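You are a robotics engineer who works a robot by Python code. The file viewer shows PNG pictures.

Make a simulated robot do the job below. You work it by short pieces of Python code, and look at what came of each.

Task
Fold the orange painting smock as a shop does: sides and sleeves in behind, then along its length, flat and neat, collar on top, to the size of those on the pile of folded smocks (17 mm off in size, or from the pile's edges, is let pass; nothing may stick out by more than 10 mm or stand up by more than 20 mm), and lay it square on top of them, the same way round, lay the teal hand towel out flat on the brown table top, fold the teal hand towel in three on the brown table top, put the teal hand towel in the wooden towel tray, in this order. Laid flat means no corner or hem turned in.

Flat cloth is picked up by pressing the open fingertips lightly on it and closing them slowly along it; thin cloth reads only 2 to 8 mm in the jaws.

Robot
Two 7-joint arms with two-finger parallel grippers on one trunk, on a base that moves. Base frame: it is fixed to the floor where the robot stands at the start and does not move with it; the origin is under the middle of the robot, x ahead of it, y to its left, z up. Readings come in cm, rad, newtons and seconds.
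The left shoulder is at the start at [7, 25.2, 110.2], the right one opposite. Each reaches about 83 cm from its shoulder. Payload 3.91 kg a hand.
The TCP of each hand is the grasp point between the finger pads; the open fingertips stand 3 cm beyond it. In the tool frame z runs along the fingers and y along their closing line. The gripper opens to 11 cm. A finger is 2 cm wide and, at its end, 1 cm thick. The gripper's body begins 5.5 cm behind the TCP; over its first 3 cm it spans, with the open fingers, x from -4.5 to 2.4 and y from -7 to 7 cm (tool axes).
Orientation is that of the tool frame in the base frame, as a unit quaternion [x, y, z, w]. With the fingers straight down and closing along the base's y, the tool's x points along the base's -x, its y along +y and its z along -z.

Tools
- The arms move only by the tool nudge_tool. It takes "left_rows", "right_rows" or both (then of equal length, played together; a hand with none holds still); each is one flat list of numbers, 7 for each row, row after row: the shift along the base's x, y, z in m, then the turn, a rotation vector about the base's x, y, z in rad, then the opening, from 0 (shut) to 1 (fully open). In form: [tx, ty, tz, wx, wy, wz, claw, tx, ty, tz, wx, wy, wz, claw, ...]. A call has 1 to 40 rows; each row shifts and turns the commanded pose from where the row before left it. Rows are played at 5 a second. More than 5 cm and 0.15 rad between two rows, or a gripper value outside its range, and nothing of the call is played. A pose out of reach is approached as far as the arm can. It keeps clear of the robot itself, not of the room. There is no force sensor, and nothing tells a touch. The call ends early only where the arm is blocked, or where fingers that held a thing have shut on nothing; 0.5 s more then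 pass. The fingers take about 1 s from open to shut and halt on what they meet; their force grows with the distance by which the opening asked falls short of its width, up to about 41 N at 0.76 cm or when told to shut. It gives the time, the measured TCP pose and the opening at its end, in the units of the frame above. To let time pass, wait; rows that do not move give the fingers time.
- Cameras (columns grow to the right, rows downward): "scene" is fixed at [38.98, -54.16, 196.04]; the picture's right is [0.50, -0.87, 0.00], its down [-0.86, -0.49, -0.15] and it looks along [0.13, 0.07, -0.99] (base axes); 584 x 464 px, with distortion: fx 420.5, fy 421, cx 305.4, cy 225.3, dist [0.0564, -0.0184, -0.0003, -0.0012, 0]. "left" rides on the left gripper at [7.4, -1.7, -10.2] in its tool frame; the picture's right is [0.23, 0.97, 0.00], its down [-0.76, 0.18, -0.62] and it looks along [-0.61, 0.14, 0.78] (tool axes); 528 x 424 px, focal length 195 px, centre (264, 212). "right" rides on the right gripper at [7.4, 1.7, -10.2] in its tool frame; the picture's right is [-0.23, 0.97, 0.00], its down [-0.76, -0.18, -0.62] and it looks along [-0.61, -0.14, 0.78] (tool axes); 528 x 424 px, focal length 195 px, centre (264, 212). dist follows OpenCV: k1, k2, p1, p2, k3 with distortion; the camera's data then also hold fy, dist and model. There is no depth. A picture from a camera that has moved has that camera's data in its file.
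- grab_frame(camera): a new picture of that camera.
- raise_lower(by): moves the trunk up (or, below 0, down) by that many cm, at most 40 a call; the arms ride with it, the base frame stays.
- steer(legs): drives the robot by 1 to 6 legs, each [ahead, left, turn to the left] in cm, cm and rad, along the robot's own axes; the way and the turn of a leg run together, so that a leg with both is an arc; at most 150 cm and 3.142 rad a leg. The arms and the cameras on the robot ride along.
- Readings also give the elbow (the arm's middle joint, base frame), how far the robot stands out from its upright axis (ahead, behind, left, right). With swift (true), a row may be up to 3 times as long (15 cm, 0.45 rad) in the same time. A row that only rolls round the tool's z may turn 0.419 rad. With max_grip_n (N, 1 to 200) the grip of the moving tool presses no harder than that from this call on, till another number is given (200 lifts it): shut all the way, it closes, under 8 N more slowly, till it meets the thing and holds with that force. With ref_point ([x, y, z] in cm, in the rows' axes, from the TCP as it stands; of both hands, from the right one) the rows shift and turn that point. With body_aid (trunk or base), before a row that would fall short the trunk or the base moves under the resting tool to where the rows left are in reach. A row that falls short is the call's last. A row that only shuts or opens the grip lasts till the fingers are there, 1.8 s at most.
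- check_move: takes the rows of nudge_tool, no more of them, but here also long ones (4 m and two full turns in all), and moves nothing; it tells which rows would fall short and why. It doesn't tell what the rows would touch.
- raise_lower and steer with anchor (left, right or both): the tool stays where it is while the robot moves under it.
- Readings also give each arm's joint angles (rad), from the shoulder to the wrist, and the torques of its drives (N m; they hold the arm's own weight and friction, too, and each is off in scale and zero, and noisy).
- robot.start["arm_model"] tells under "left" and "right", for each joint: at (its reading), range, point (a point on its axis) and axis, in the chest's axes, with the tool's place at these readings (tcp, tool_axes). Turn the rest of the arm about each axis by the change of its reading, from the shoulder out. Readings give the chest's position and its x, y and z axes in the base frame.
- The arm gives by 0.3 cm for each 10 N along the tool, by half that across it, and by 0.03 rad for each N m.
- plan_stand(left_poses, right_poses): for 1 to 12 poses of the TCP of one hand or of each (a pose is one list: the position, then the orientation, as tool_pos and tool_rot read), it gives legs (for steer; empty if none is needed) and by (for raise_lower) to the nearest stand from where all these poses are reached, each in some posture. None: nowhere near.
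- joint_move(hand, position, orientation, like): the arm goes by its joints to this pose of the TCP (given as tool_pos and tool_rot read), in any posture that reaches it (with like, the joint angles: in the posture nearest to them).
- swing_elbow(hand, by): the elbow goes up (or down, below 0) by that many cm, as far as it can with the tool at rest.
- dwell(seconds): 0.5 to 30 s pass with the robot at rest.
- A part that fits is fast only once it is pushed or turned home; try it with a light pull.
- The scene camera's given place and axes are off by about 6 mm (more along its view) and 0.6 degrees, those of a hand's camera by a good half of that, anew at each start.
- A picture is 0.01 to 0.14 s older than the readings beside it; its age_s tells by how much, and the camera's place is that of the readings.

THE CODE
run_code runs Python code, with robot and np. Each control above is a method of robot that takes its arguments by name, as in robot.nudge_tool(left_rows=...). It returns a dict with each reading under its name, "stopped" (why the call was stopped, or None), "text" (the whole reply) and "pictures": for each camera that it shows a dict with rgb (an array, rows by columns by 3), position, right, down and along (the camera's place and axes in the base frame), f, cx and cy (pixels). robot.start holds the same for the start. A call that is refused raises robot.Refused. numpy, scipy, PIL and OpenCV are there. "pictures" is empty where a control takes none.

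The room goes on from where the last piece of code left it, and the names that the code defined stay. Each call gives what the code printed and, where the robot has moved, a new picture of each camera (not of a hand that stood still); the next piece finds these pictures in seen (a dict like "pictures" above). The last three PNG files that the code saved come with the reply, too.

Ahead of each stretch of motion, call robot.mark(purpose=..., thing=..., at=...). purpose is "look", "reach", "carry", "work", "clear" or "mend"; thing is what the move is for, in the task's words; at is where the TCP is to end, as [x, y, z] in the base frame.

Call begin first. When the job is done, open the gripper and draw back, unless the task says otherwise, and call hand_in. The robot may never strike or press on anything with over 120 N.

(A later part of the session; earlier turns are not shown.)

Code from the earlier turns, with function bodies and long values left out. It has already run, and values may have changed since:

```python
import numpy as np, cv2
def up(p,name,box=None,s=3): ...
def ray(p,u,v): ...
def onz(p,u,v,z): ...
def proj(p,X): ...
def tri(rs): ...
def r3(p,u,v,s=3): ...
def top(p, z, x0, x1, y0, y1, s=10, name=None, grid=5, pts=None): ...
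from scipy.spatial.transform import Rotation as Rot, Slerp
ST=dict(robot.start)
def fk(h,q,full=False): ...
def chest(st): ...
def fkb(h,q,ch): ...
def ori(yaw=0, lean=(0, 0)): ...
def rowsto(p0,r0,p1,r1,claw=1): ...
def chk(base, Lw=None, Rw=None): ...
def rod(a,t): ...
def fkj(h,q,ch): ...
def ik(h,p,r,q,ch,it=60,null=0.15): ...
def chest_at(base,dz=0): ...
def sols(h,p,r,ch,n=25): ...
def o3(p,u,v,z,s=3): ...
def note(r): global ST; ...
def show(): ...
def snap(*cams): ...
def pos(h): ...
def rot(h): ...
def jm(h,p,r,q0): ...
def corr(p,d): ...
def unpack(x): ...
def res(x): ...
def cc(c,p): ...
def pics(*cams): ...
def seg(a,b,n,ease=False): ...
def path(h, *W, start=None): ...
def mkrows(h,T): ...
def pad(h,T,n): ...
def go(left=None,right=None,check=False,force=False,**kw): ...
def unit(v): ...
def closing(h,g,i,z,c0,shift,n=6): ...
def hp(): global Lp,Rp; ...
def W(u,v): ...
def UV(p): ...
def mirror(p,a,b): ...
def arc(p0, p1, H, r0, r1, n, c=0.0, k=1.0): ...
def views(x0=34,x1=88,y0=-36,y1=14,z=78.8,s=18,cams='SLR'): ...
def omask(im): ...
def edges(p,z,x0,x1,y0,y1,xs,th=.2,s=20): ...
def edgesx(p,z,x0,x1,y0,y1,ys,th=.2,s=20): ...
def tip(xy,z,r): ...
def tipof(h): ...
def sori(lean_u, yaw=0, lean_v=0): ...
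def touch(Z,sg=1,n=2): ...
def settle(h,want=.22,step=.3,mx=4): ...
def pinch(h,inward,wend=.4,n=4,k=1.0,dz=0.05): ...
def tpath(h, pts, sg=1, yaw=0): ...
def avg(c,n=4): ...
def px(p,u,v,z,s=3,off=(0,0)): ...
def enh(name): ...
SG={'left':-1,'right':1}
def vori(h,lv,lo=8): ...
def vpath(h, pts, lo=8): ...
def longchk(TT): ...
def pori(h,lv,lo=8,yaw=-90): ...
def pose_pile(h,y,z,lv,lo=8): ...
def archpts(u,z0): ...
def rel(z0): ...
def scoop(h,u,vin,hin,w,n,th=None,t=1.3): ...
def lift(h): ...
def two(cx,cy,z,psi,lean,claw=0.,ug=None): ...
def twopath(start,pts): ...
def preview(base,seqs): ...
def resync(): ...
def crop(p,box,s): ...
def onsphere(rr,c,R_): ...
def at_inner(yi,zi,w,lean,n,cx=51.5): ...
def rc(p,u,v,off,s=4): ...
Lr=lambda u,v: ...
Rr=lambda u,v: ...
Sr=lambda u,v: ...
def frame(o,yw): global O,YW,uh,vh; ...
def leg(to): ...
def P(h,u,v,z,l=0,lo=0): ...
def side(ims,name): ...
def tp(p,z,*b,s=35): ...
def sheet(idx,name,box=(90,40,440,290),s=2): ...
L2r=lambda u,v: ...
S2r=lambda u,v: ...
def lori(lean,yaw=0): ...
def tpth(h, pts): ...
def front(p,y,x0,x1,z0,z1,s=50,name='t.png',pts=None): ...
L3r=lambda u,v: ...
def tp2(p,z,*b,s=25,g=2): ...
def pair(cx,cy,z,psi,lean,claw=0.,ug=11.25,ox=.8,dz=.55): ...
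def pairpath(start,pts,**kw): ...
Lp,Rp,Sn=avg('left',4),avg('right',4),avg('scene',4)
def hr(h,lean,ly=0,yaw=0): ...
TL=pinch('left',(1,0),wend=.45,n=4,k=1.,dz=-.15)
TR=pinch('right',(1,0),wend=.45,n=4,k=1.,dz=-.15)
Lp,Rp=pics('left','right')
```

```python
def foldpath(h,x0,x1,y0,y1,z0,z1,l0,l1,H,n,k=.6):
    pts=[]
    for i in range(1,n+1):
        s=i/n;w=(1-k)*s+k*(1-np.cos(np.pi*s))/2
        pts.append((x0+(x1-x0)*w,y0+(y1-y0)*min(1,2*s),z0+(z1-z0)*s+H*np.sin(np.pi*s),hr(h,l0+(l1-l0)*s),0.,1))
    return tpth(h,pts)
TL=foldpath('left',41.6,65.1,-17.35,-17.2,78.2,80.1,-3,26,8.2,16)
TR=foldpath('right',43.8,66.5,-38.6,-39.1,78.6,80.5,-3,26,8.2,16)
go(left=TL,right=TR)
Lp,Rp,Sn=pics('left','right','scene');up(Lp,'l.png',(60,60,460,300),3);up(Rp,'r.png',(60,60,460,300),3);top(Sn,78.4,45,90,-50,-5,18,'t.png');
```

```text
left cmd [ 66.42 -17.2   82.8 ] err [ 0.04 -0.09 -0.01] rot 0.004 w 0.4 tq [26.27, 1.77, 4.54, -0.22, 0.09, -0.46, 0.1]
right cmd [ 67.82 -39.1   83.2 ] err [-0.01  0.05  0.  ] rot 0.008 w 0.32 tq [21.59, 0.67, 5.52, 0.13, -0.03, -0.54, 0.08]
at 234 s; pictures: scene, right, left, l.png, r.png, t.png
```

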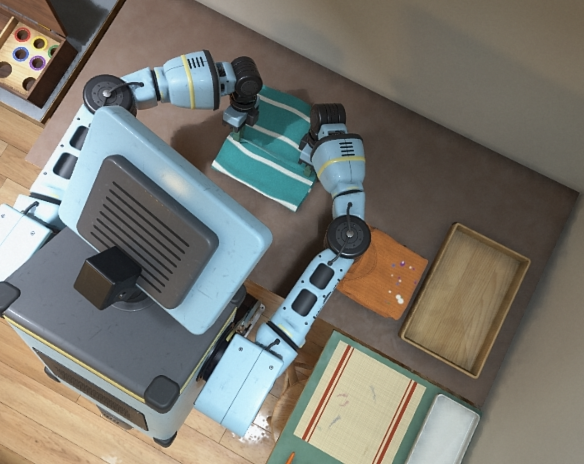

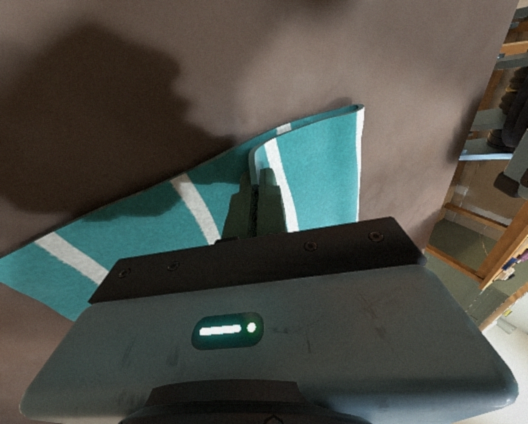

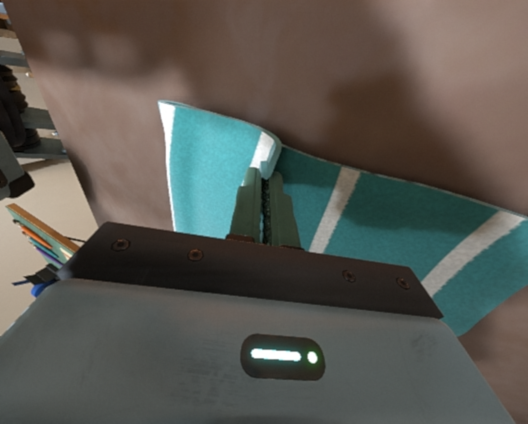

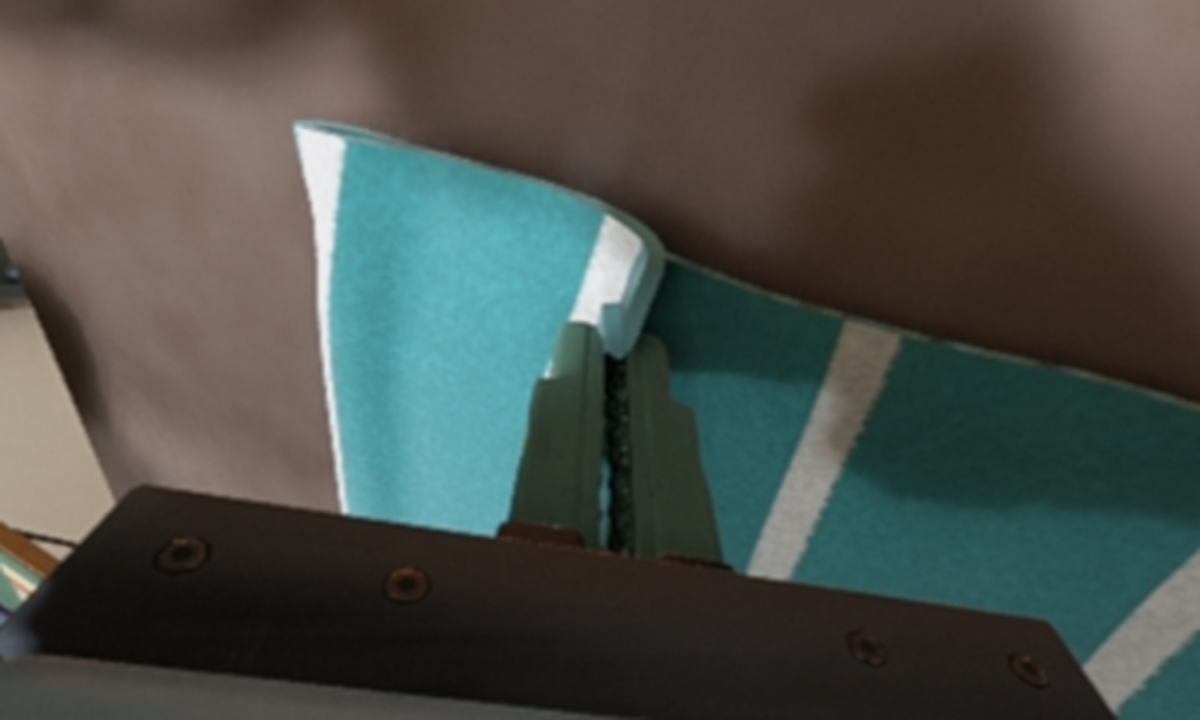

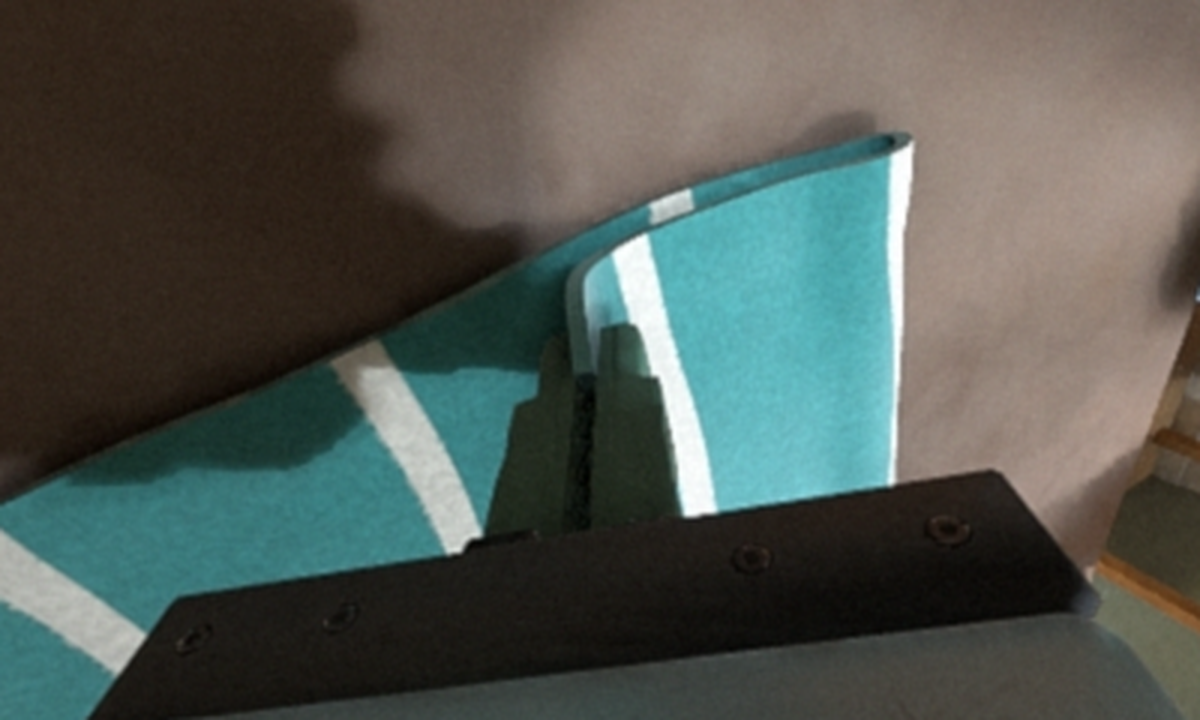

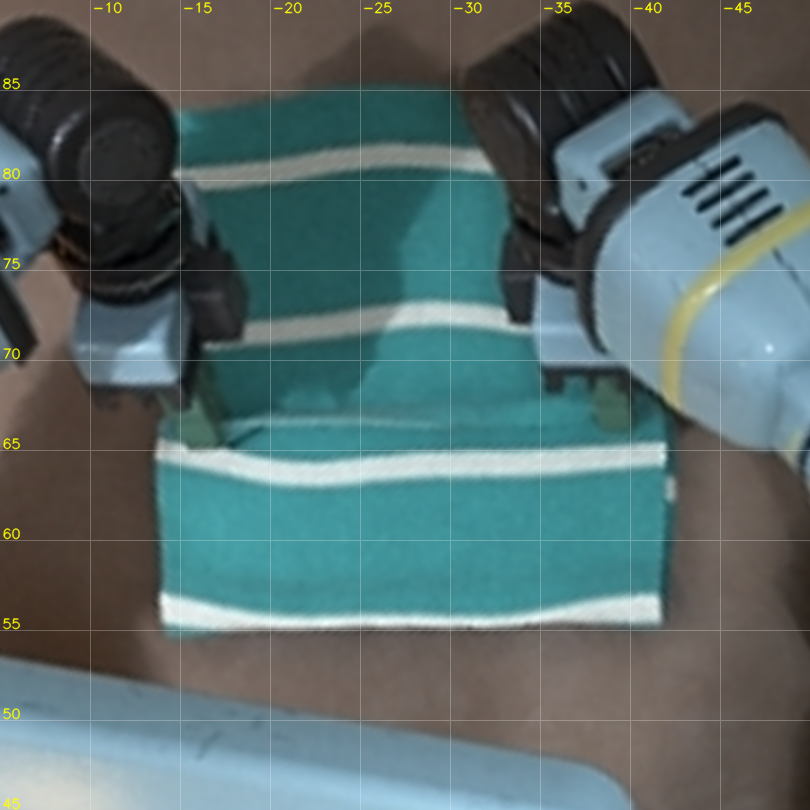

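```python
TL=tpth('left',[(65.4,-17.2,80.0,None,.16,1),(66.4,-17.2,80.0,None,.21,2),(68.8,-17.1,80.6,hr('left',22),.24,2),(72,-16.6,84,hr('left',10),.3,3),(73.8,-16.3,86.5,hr('left',3),.345,2)])
TR=tpth('right',[(66.8,-39.1,80.4,None,.16,1),(67.8,-39.1,80.4,None,.21,2),(70.2,-39.1,81.0,hr('right',22),.24,2),(73.8,-38.8,84.4,hr('right',10),.3,3),(75.9,-38.6,86.9,hr('right',3),.345,2)])
print(longchk({'left':TL,'right':TR}))
robot.mark(purpose='clear',thing='teal hand towel',at=[73.9,-16.3,89.5])
go(left=TL,right=TR)
robot.mark(purpose='reach',thing='teal hand towel',at=[82.4,-16.3,81.1])
B3=(20.5,-27.6,-0.006)
note(robot.steer(legs=[leg(B3)]));show();resync()
Lp,Rp,Sn=pics('left','right','scene')
side([tp2(Lp,78.3,50,90,-36,-10,s=22,g=2),tp2(Rp,78.7,50,90,-46,-20,s=22,g=2)],'a.png');top(Sn,78.4,45,90,-50,-5,18,'t.png');
```

```text
every row is in reach
left cmd [ 73.96 -16.3   89.5 ] err [ 0.04  0.02 -0.02] rot 0.004 w 3.89 tq [25.17, 1.29, 5.09, -0.85, -0.04, -0.06, 0.14]
right cmd [ 76.06 -38.6   89.9 ] err [ 0.   -0.03  0.05] rot 0.001 w 3.83 tq [22.99, 0.04, 6.11, -0.22, 0.03, -0.13, 0.0]
left [82.5, -16.2, 89.44] [0.707, 0.707, -0.019, -0.018] w 3.89 q [2.187, 0.286, -1.836, 1.112, 1.805, -1.438, -0.777] tq [25.85, 0.92, 5.32, -1.0, 0.05, 0.0, 0.02]
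right [84.6, -38.54, 89.87] [0.707, -0.706, -0.02, 0.02] w 3.83 q [2.082, 0.185, -1.627, 0.911, 1.639, -1.566, -0.852] tq [23.05, -0.4, 6.04, -0.79, 0.04, -0.13, -0.03]
t 238.5 base [20.16, -27.99, -0.007] chest [25.74, -28.06, 111.44]
at 239 s; pictures: scene, right, left, _t.png, a.png, t.png
```

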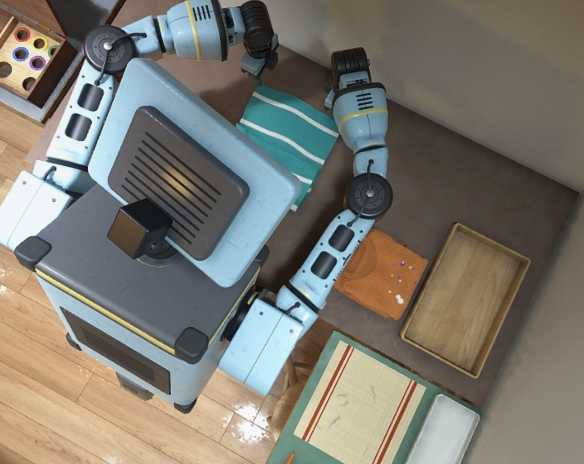

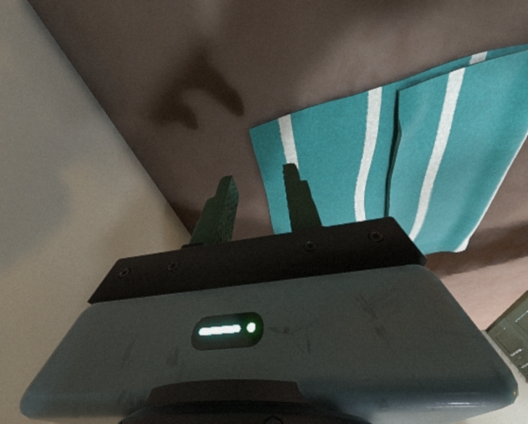

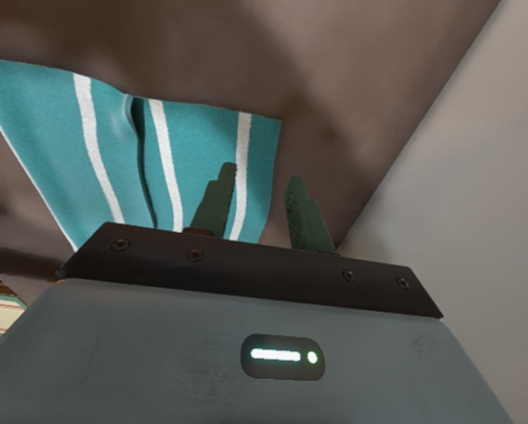

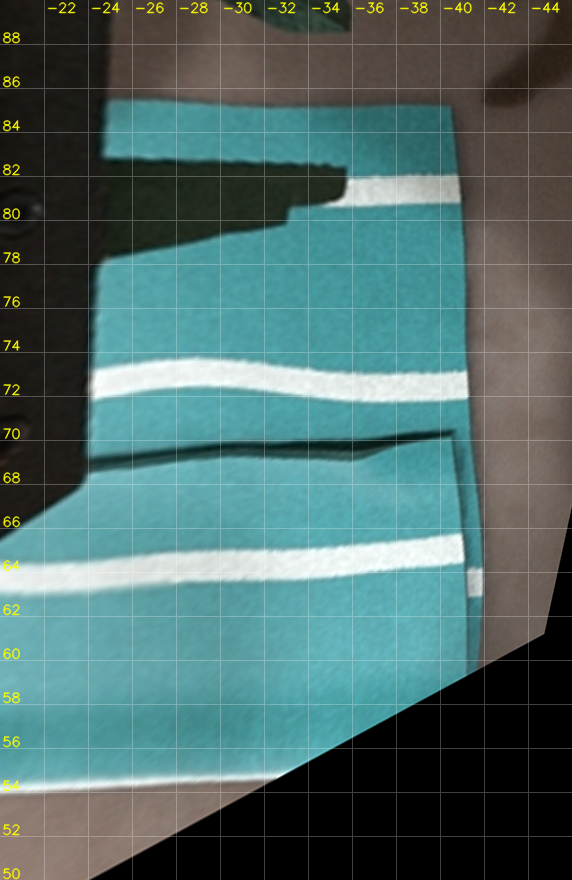

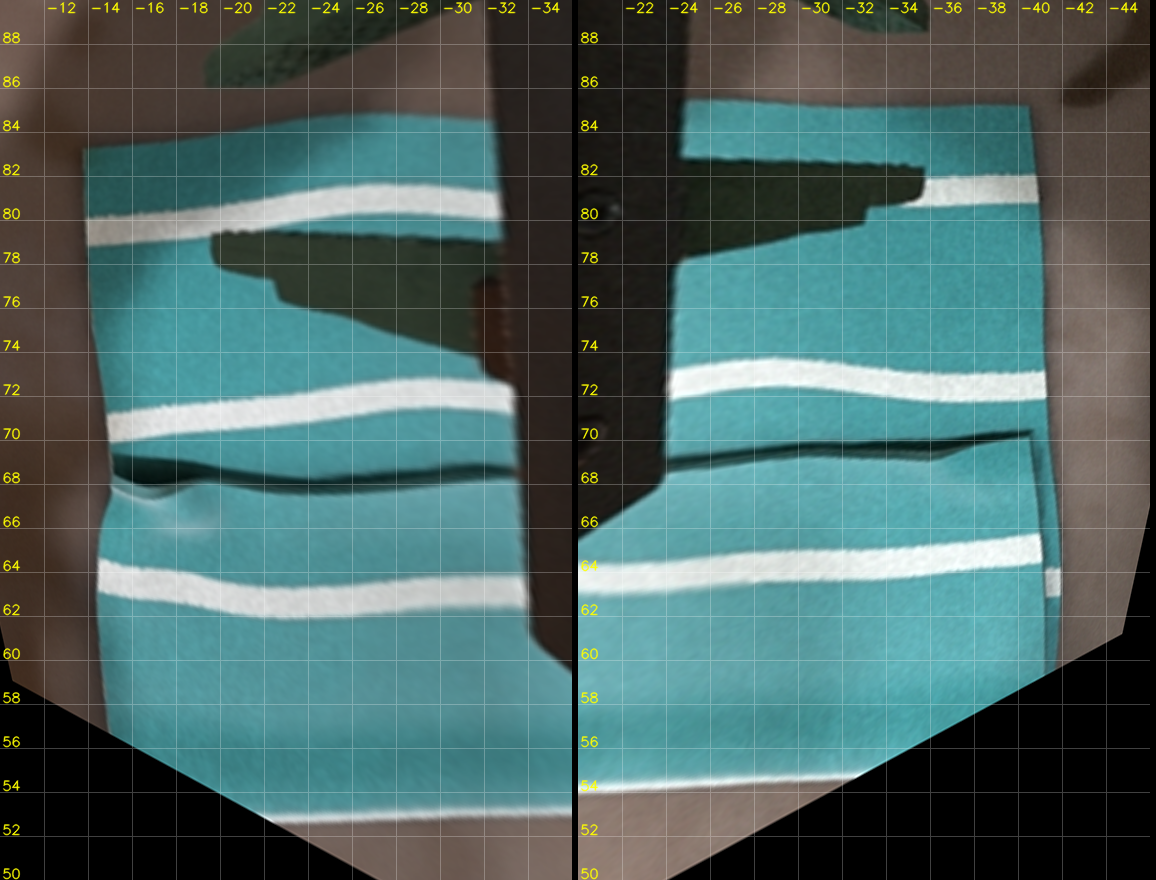

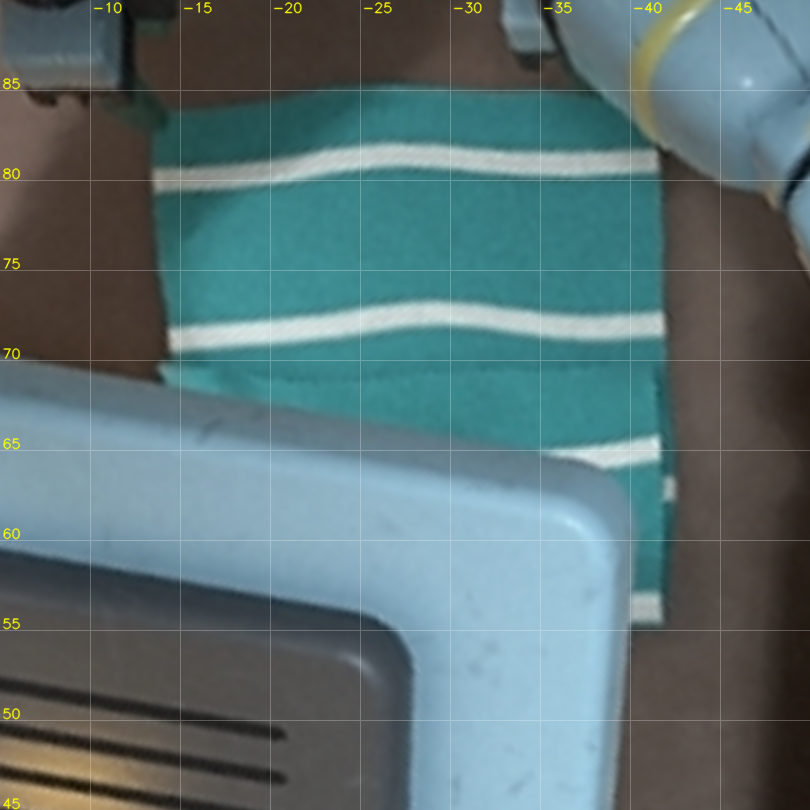

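```python
TL=tpth('left',[(82.3,-16.3,80.3,hr('left',3),.345,3),(82.3,-16.3,77.98,None,None,3)])
TR=tpth('right',[(84.1,-38.1,80.8,hr('right',3),.345,3),(84.1,-38.1,78.5,None,None,3)])
go(left=TL,right=TR)
Lp,Rp=pics('left','right');up(Lp,'l.png',(160,90,380,260),5);up(Rp,'r.png',(150,90,370,260),5)
```

```text
left cmd [ 82.46 -16.3   80.98] err [-0.07  0.01  0.13] rot 0.004 w 3.89 tq [25.71, 1.6, 5.68, 0.36, -0.13, 0.04, 0.03]
right cmd [ 84.26 -38.1   81.5 ] err [-0.03 -0.03  0.29] rot 0.003 w 3.83 tq [19.28, -1.13, 4.73, -0.34, -0.03, -0.01, -0.02]
at 240 s; pictures: scene, right, left, l.png, r.png
```

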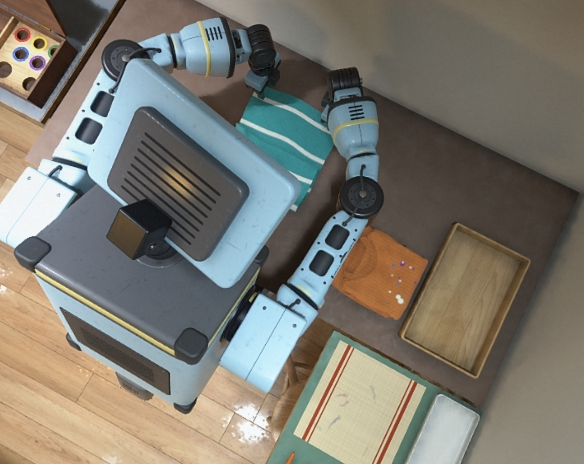

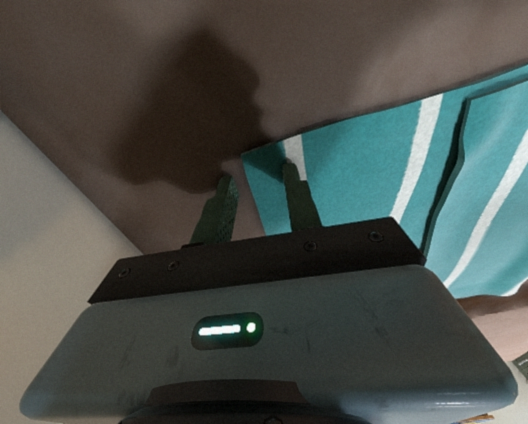

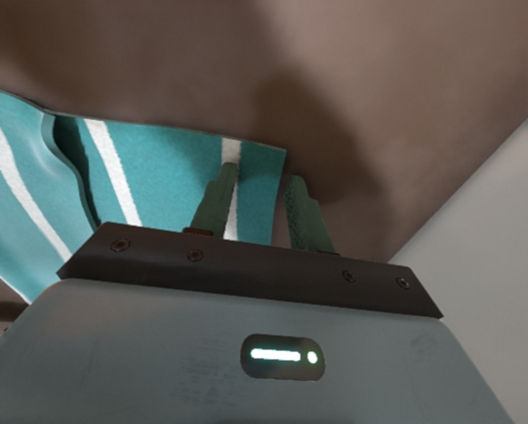

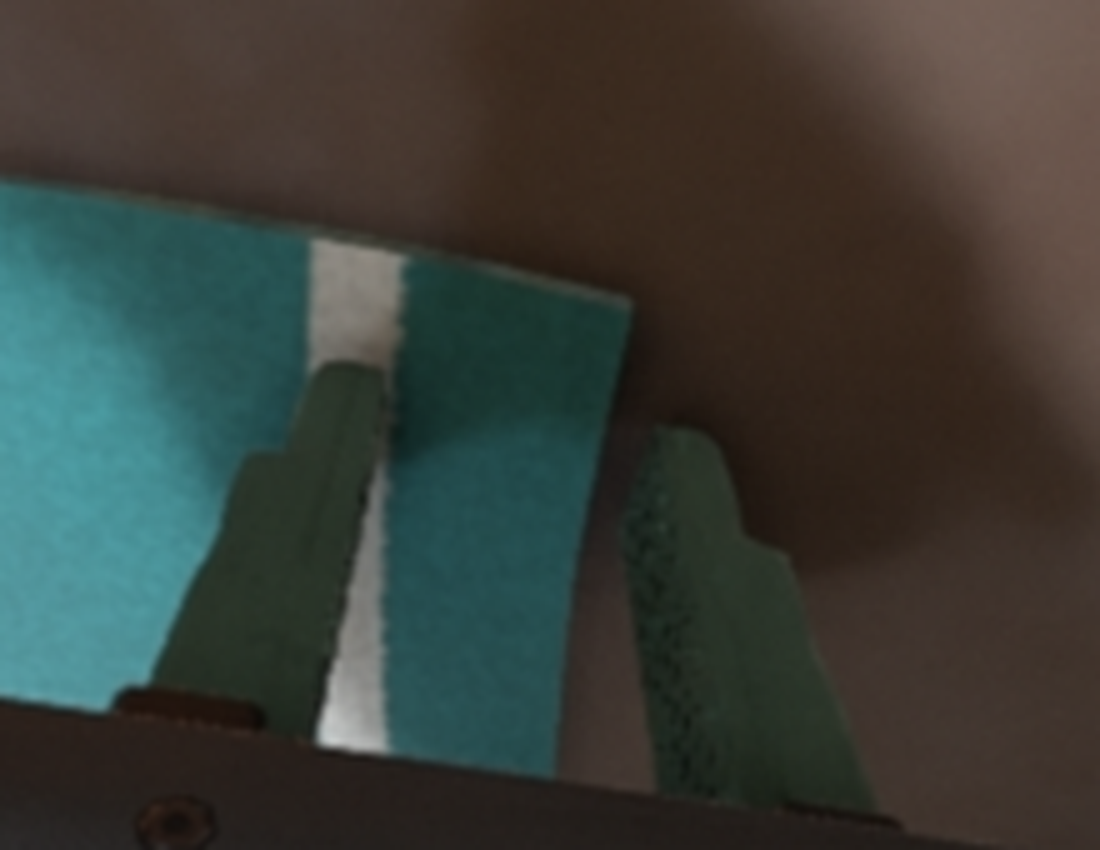

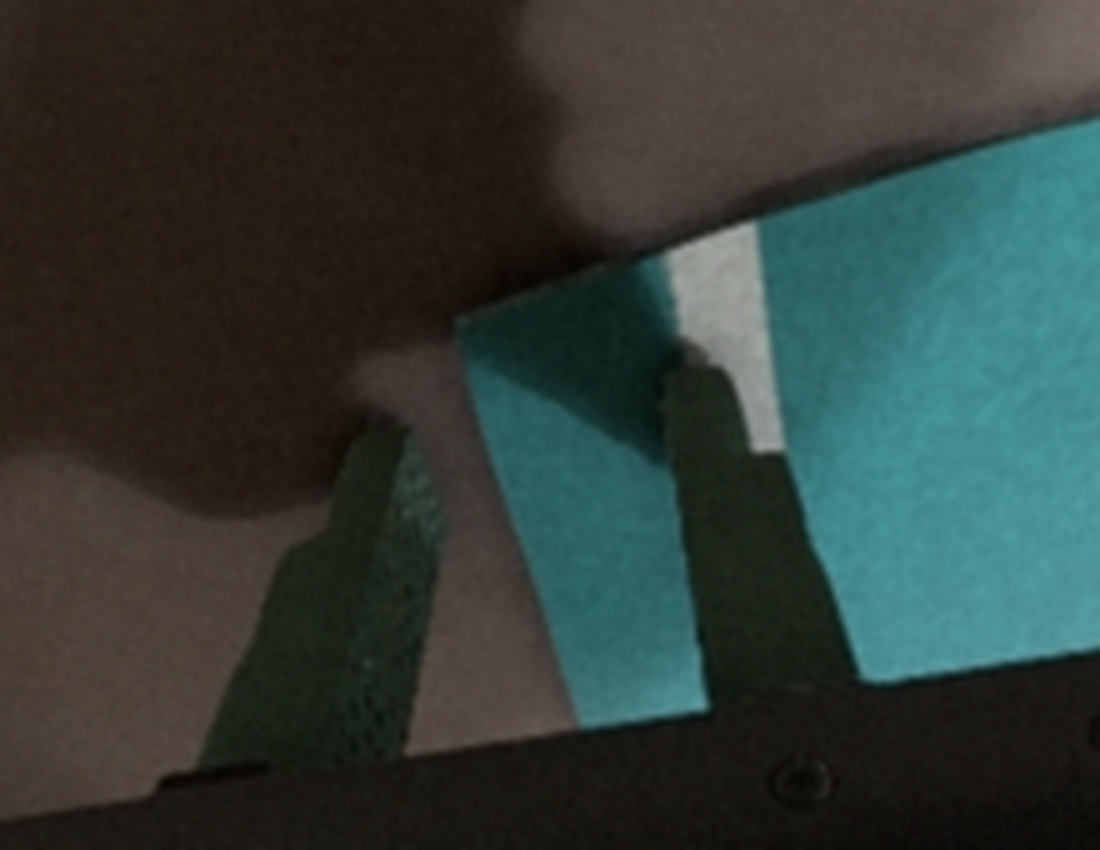

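```python
TL=pinch('left',(-1,0),wend=.45,n=4,k=1.,dz=-.15);TR=pinch('right',(-1,0),wend=.45,n=4,k=1.,dz=-.08)
robot.mark(purpose='work',thing='teal hand towel',at=[57.8,-16.9,83.4])
go(left=TL,right=TR)
tl,tr=tipof('left'),tipof('right');print(tl,tr)
assert min(ST['left_grip_width'],ST['right_grip_width'])>.2
TL=foldpath('left',tl[0],58.9,-16.3,-16.8,78.1,80.5,3,-20,8.0,16)
TR=foldpath('right',tr[0],59.6,-38.1,-38.8,78.7,80.9,3,-20,8.0,16)
go(left=TL,right=TR)
Lp,Rp,Sn=pics('left','right','scene');up(Lp,'l.png',(60,60,460,300),3);up(Rp,'r.png',(60,60,460,300),3)
side([tp2(Lp,79.0,50,74,-34,-10,s=25,g=2),tp2(Rp,79.4,50,74,-46,-22,s=25,g=2)],'a.png')
```

```text
left cmd [ 80.79 -16.3   80.91] err [-0.03 -0.02  0.21] rot 0.008 w 0.55 tq [23.33, 0.6, 4.76, -0.03, -0.11, -0.16, -0.02]
right cmd [ 82.59 -38.1   81.5 ] err [0.05 0.03 0.43] rot 0.01 w 0.46 tq [18.53, 0.11, 4.83, -0.08, 0.07, -0.32, 0.0]
[ 80.62 -16.34  78.12] [ 82.51 -38.06  78.93]
left cmd [ 57.87 -16.8   83.32] err [-0.07  0.07  0.04] rot 0.005 w 0.54 tq [17.75, 0.94, 4.86, 2.36, -0.35, -0.05, -0.04]
right cmd [ 58.57 -38.8   83.72] err [-0.05  0.05  0.07] rot 0.004 w 0.42 tq [13.89, 0.32, 6.33, 1.27, -0.27, -0.01, -0.03]
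at 246 s; pictures: scene, right, left, r.png, _t.png, a.png
```

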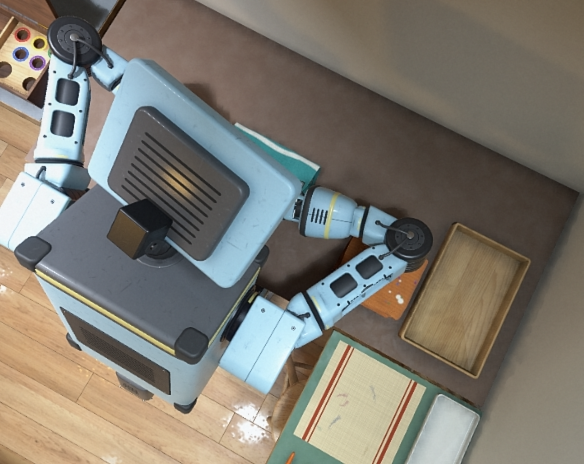

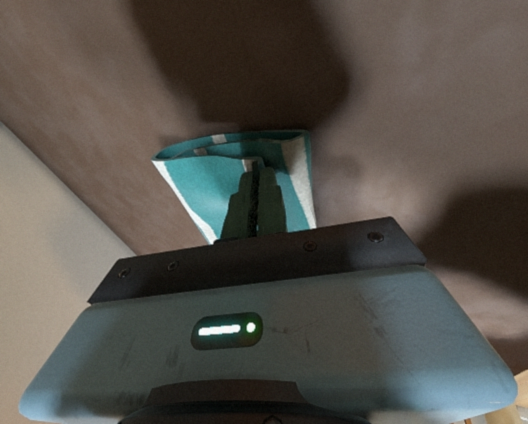

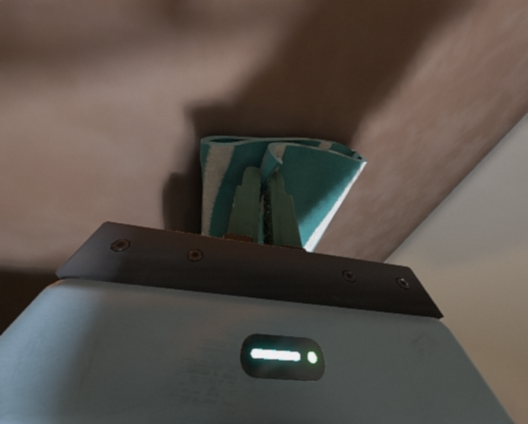

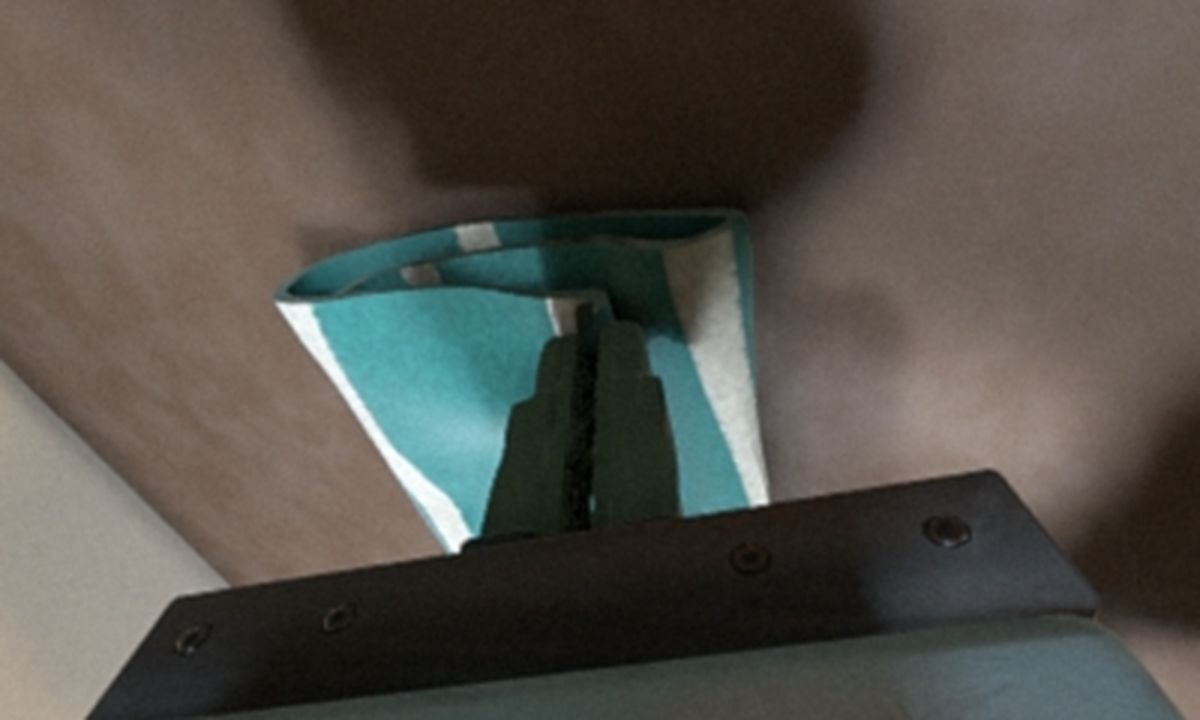

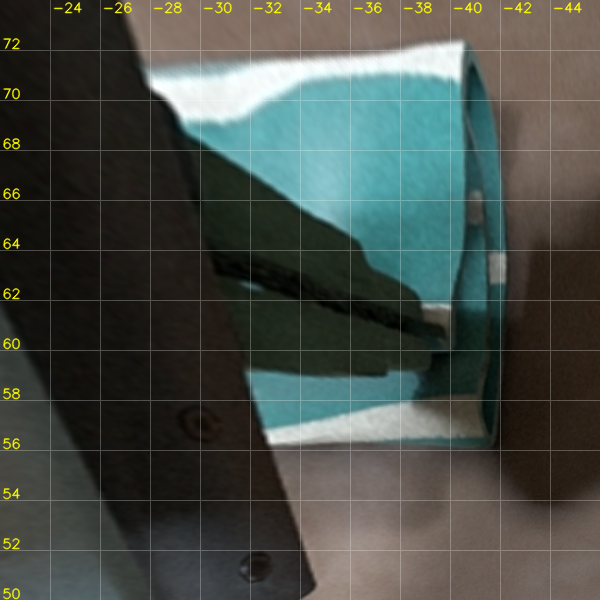

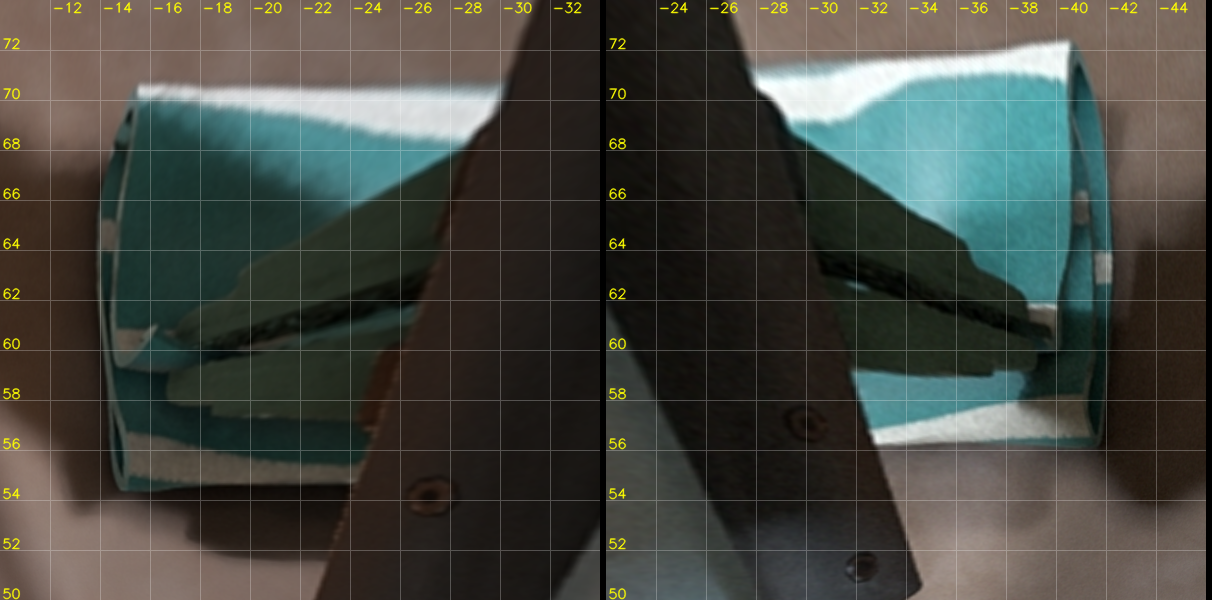

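```python
TL=tpth('left',[(58.2,-16.8,80.4,None,0.,2),(57.9,-16.8,80.4,None,.16,1),(57.0,-16.8,80.4,hr('left',-18),.21,2),(54.8,-16.7,81.2,hr('left',-12),.24,2),(54.6,-15.5,85,hr('left',-4),.3,2),(58,-13,94,hr('left',0),.35,4)])
TR=tpth('right',[(59.1,-39.3,80.8,None,0.,2),(58.8,-39.3,80.8,None,.16,1),(57.9,-39.3,80.8,hr('right',-18),.21,2),(55.7,-39.3,81.6,hr('right',-12),.24,2),(56,-39.6,85.4,hr('right',-4),.3,2),(60,-41,92,hr('right',0,0,30),.4,4)])
print(longchk({'left':TL,'right':TR}))
robot.mark(purpose='clear',thing='teal hand towel',at=[58.,-13.,97.])
go(left=TL,right=TR)
note(robot.dwell(seconds=2.0))
Lp,Rp,Sn=avg('left',3),avg('right',3),avg('scene',3);up(Lp,'l.png',(100,60,460,300),3);up(Rp,'r.png',(60,60,460,300),3)
side([tp2(Lp,79.0,50,76,-40,-10,s=22,g=2),tp2(Rp,79.4,50,76,-46,-18,s=22,g=2)],'a.png')
```

```text
every row is in reach
left cmd [ 58. -13.  97.] err [-0.04  0.02  0.13] rot 0.003 w 3.89 tq [17.42, -0.5, 4.84, -1.5, 0.06, 0.04, -0.02]
right cmd [ 60. -41.  95.] err [-0.11 -0.02  0.14] rot 0.006 w 4.39 tq [15.59, -1.11, 7.22, -0.82, -0.09, -0.08, 0.08]
at 251 s; pictures: scene, right, left, r.png, _t.png, a.png
```

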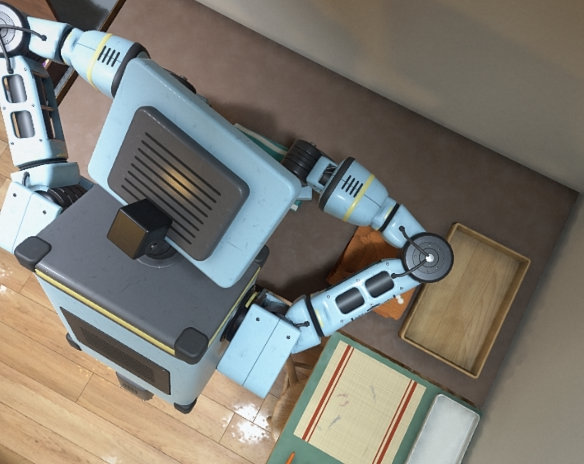

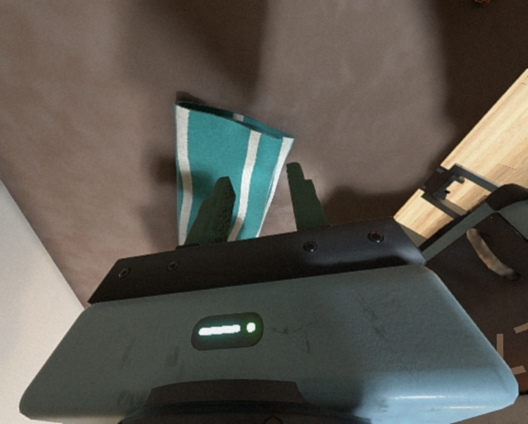

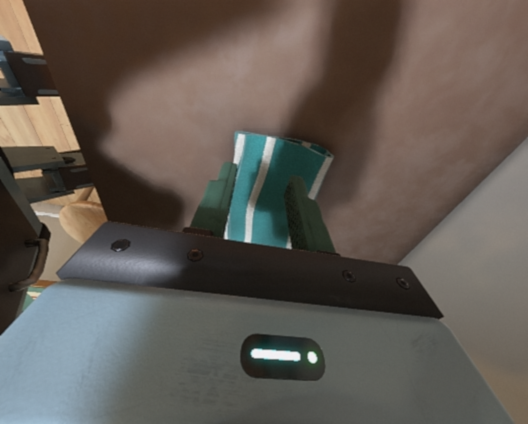

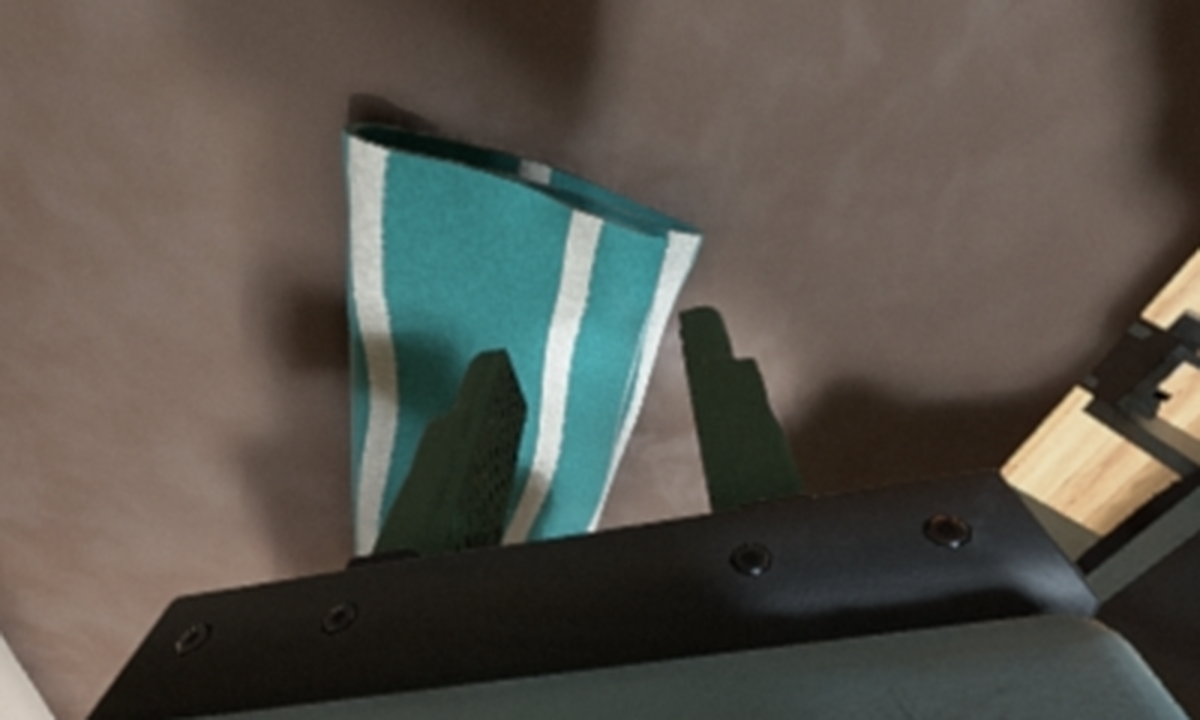

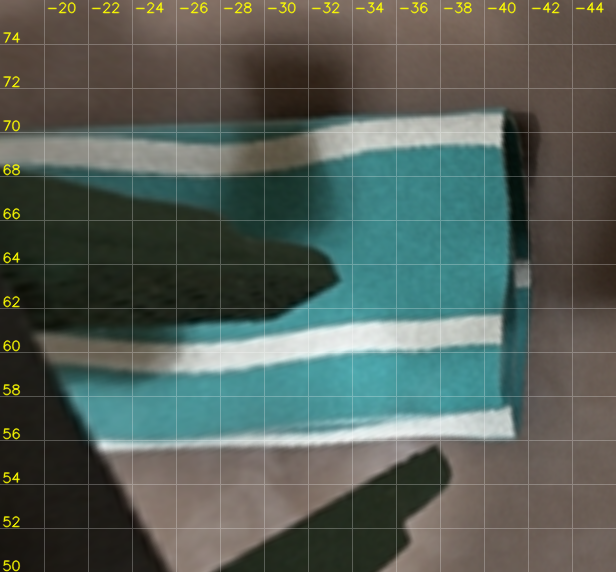

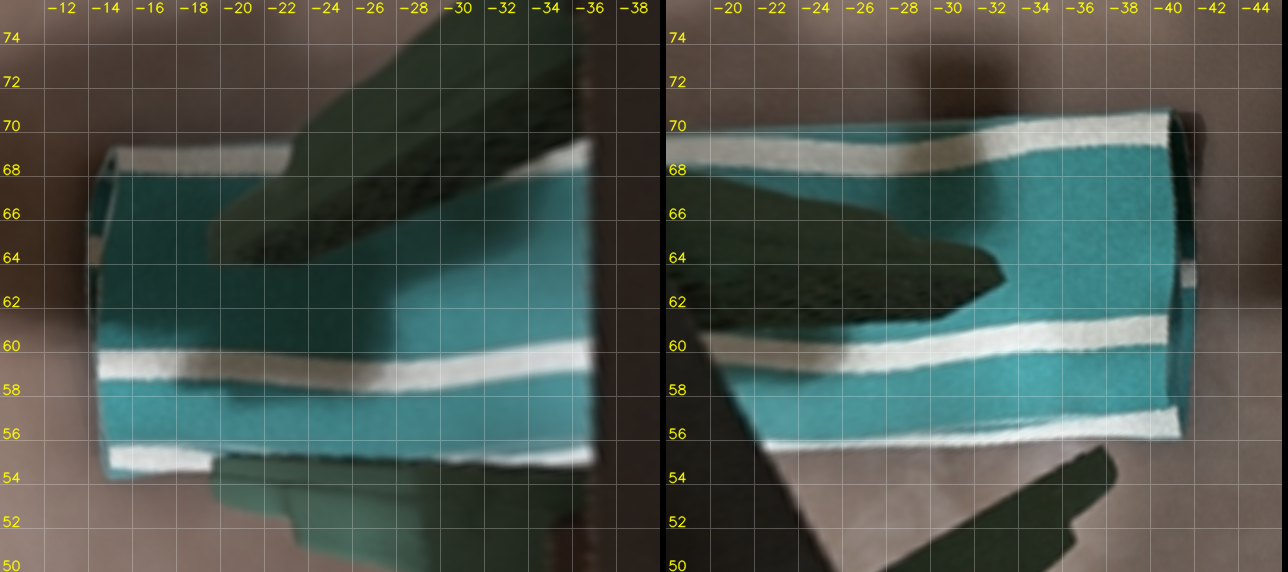

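```python
PY=1.7
def rr_(th): return Rot.from_euler('z',PY,degrees=True)*ori(180,(0,-th))
YIN=-37.6;XG=63.45;ZIN=79.08
def sc(w,n,dz=0.,claw=None):
    th=min(20,np.degrees(np.arcsin(.72/(w+.8))));a=np.radians(th)
    y=YIN-w/2*np.cos(a)
    return (XG+(YIN-y)*np.sin(np.radians(PY)),y,ZIN+dz-w/2*np.sin(a),rr_(th),w/11 if claw is None else claw,n)
TR=tpth('right',[sc(5.2,8,4.0),sc(5.2,2,1.2),sc(5.2,2)])
print(longchk({'right':TR}))
robot.mark(purpose='reach',thing='teal hand towel',at=[float(x) for x in TR[-1][0]])
go(right=TR)
Rp=pics('right');up(Rp,'r.png',(130,60,400,270),4)
```

```text
every row is in reach
right cmd [ 63.54 -40.54  81.75] err [-0.08  0.06  0.23] rot 0.008 w 5.29 tq [14.57, 0.53, 6.09, 0.97, -0.07, 0.02, -0.03]
at 253 s; pictures: scene, right, r.png
```

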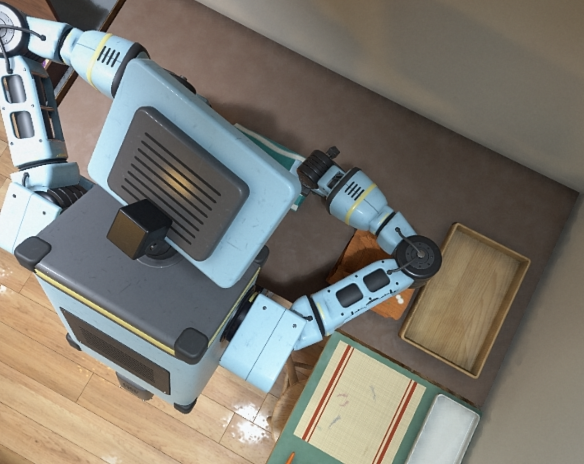

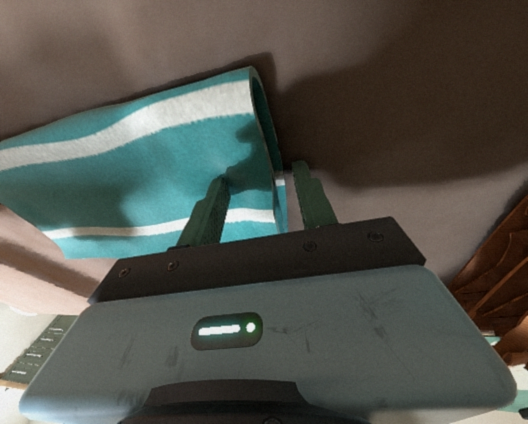

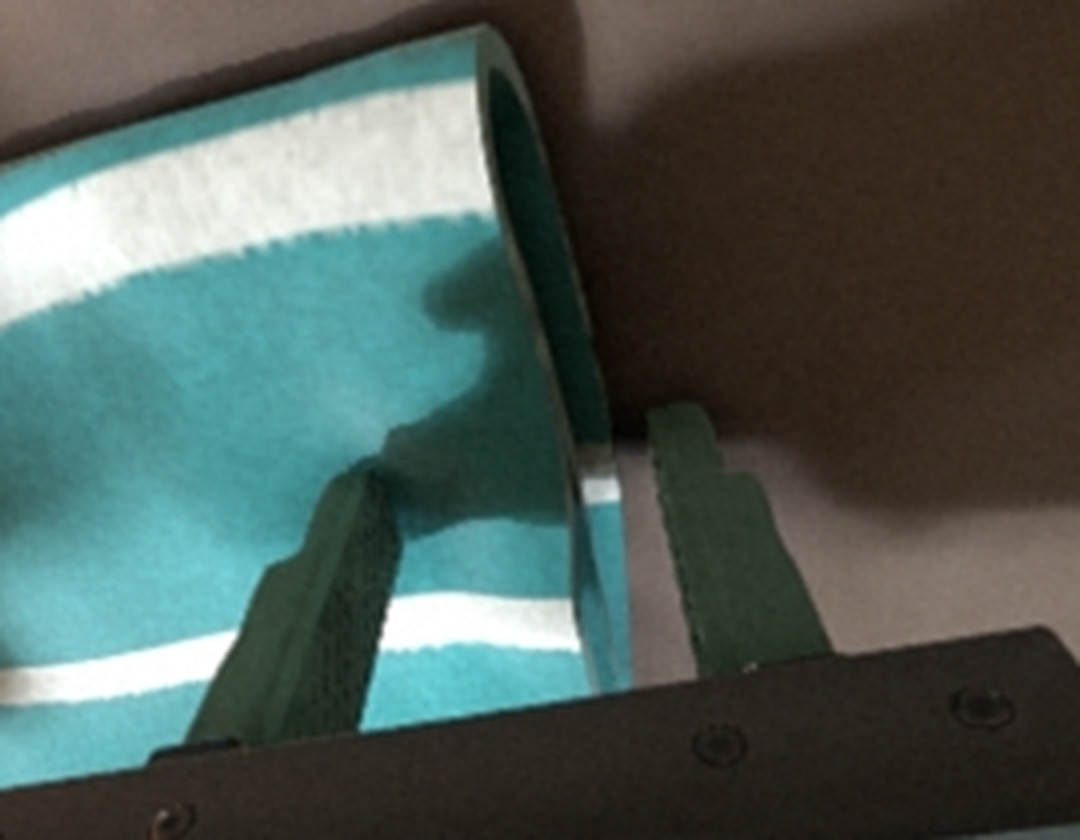

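```python
TR=tpth('right',[sc(4.3,1,-.05),sc(3.5,1,-.08),sc(2.8,1,-.08),sc(2.2,1,-.08),sc(1.7,1,-.08),sc(1.4,1,-.05,0.)])
go(right=TR)
Rp=pics('right');up(Rp,'r.png',(130,60,400,270),4)
```

```text
right cmd [ 63.5  -39.24  81.64] err [-0.01 -0.03  0.4 ] rot 0.004 w 0.93 tq [12.67, 0.2, 5.03, 1.1, -0.06, 0.12, -0.01]
at 255 s; pictures: scene, right, r.png
```

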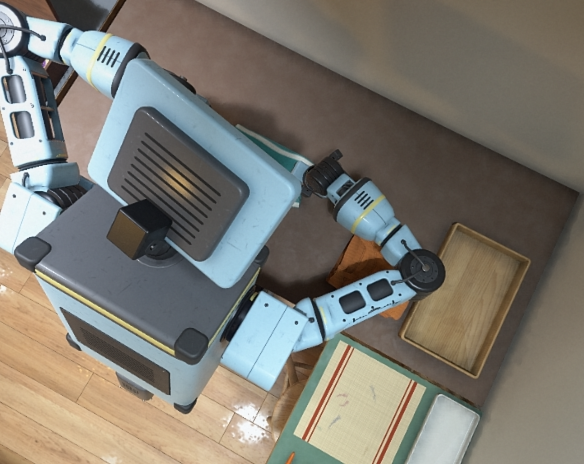

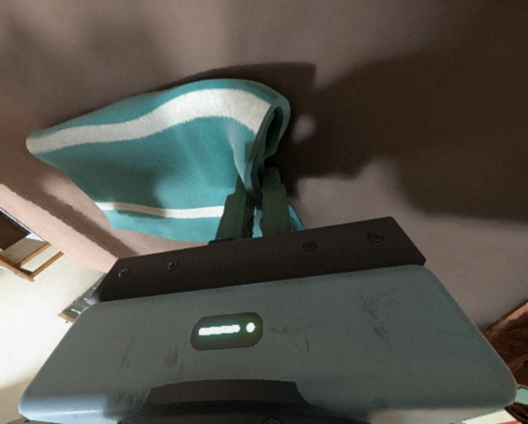

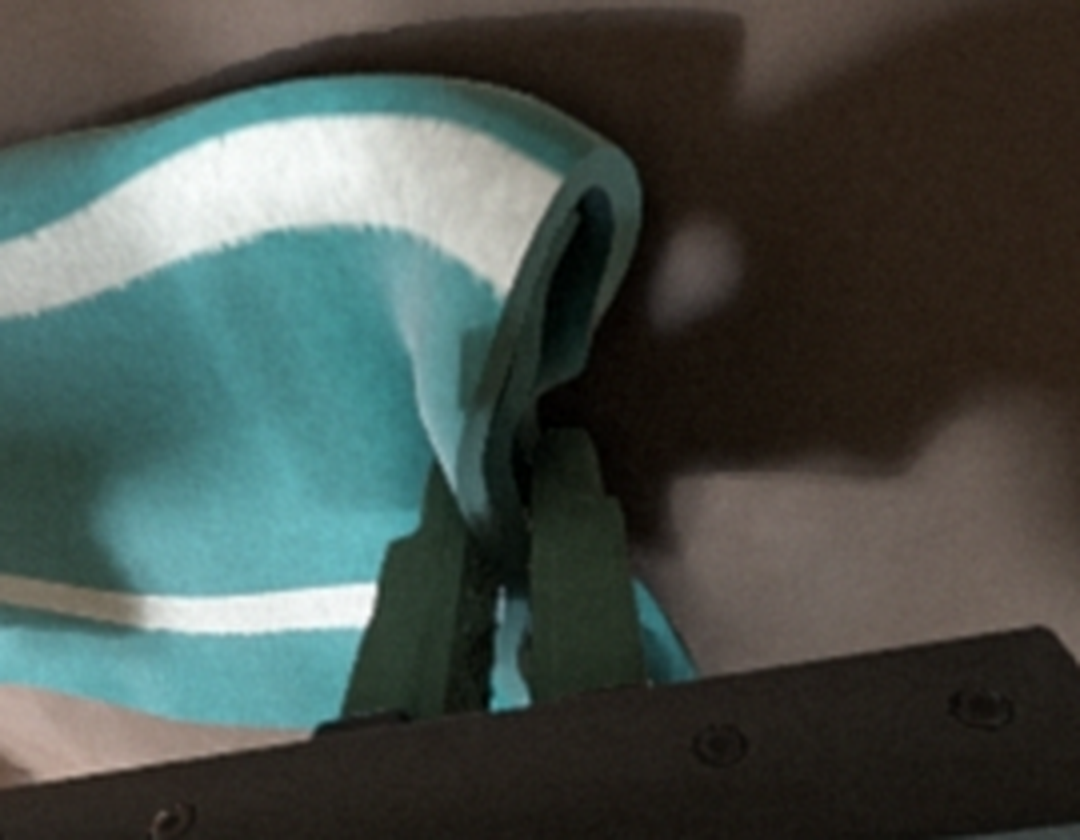

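```python
t0=tipof('right');print(t0)
TR=tpth('right',[(63.6,-37.5,82,rr_(17),0.,2),(64.2,-36.5,92,rr_(12),0.,5),(66,-38,102,rr_(6),0.,5),(68,-42,108,rr_(2),0.,4)])
robot.mark(purpose='carry',thing='teal hand towel',at=[46.7,-93.4,83.])
go(right=TR)
Lp,Rp,Sn=pics('left','right','scene');up(Rp,'r.png',(130,20,400,270),4);up(Sn,'s.png',(230,90,420,260),5)
```

```text
[ 63.46 -38.28  79.21]
right cmd [ 68.  -42.1 111. ] err [-0.05 -0.07  0.07] rot 0.004 w 0.81 tq [17.89, -1.44, 7.27, -1.93, -0.16, -0.2, 0.06]
at 261 s; pictures: scene, right, r.png, s.png
```

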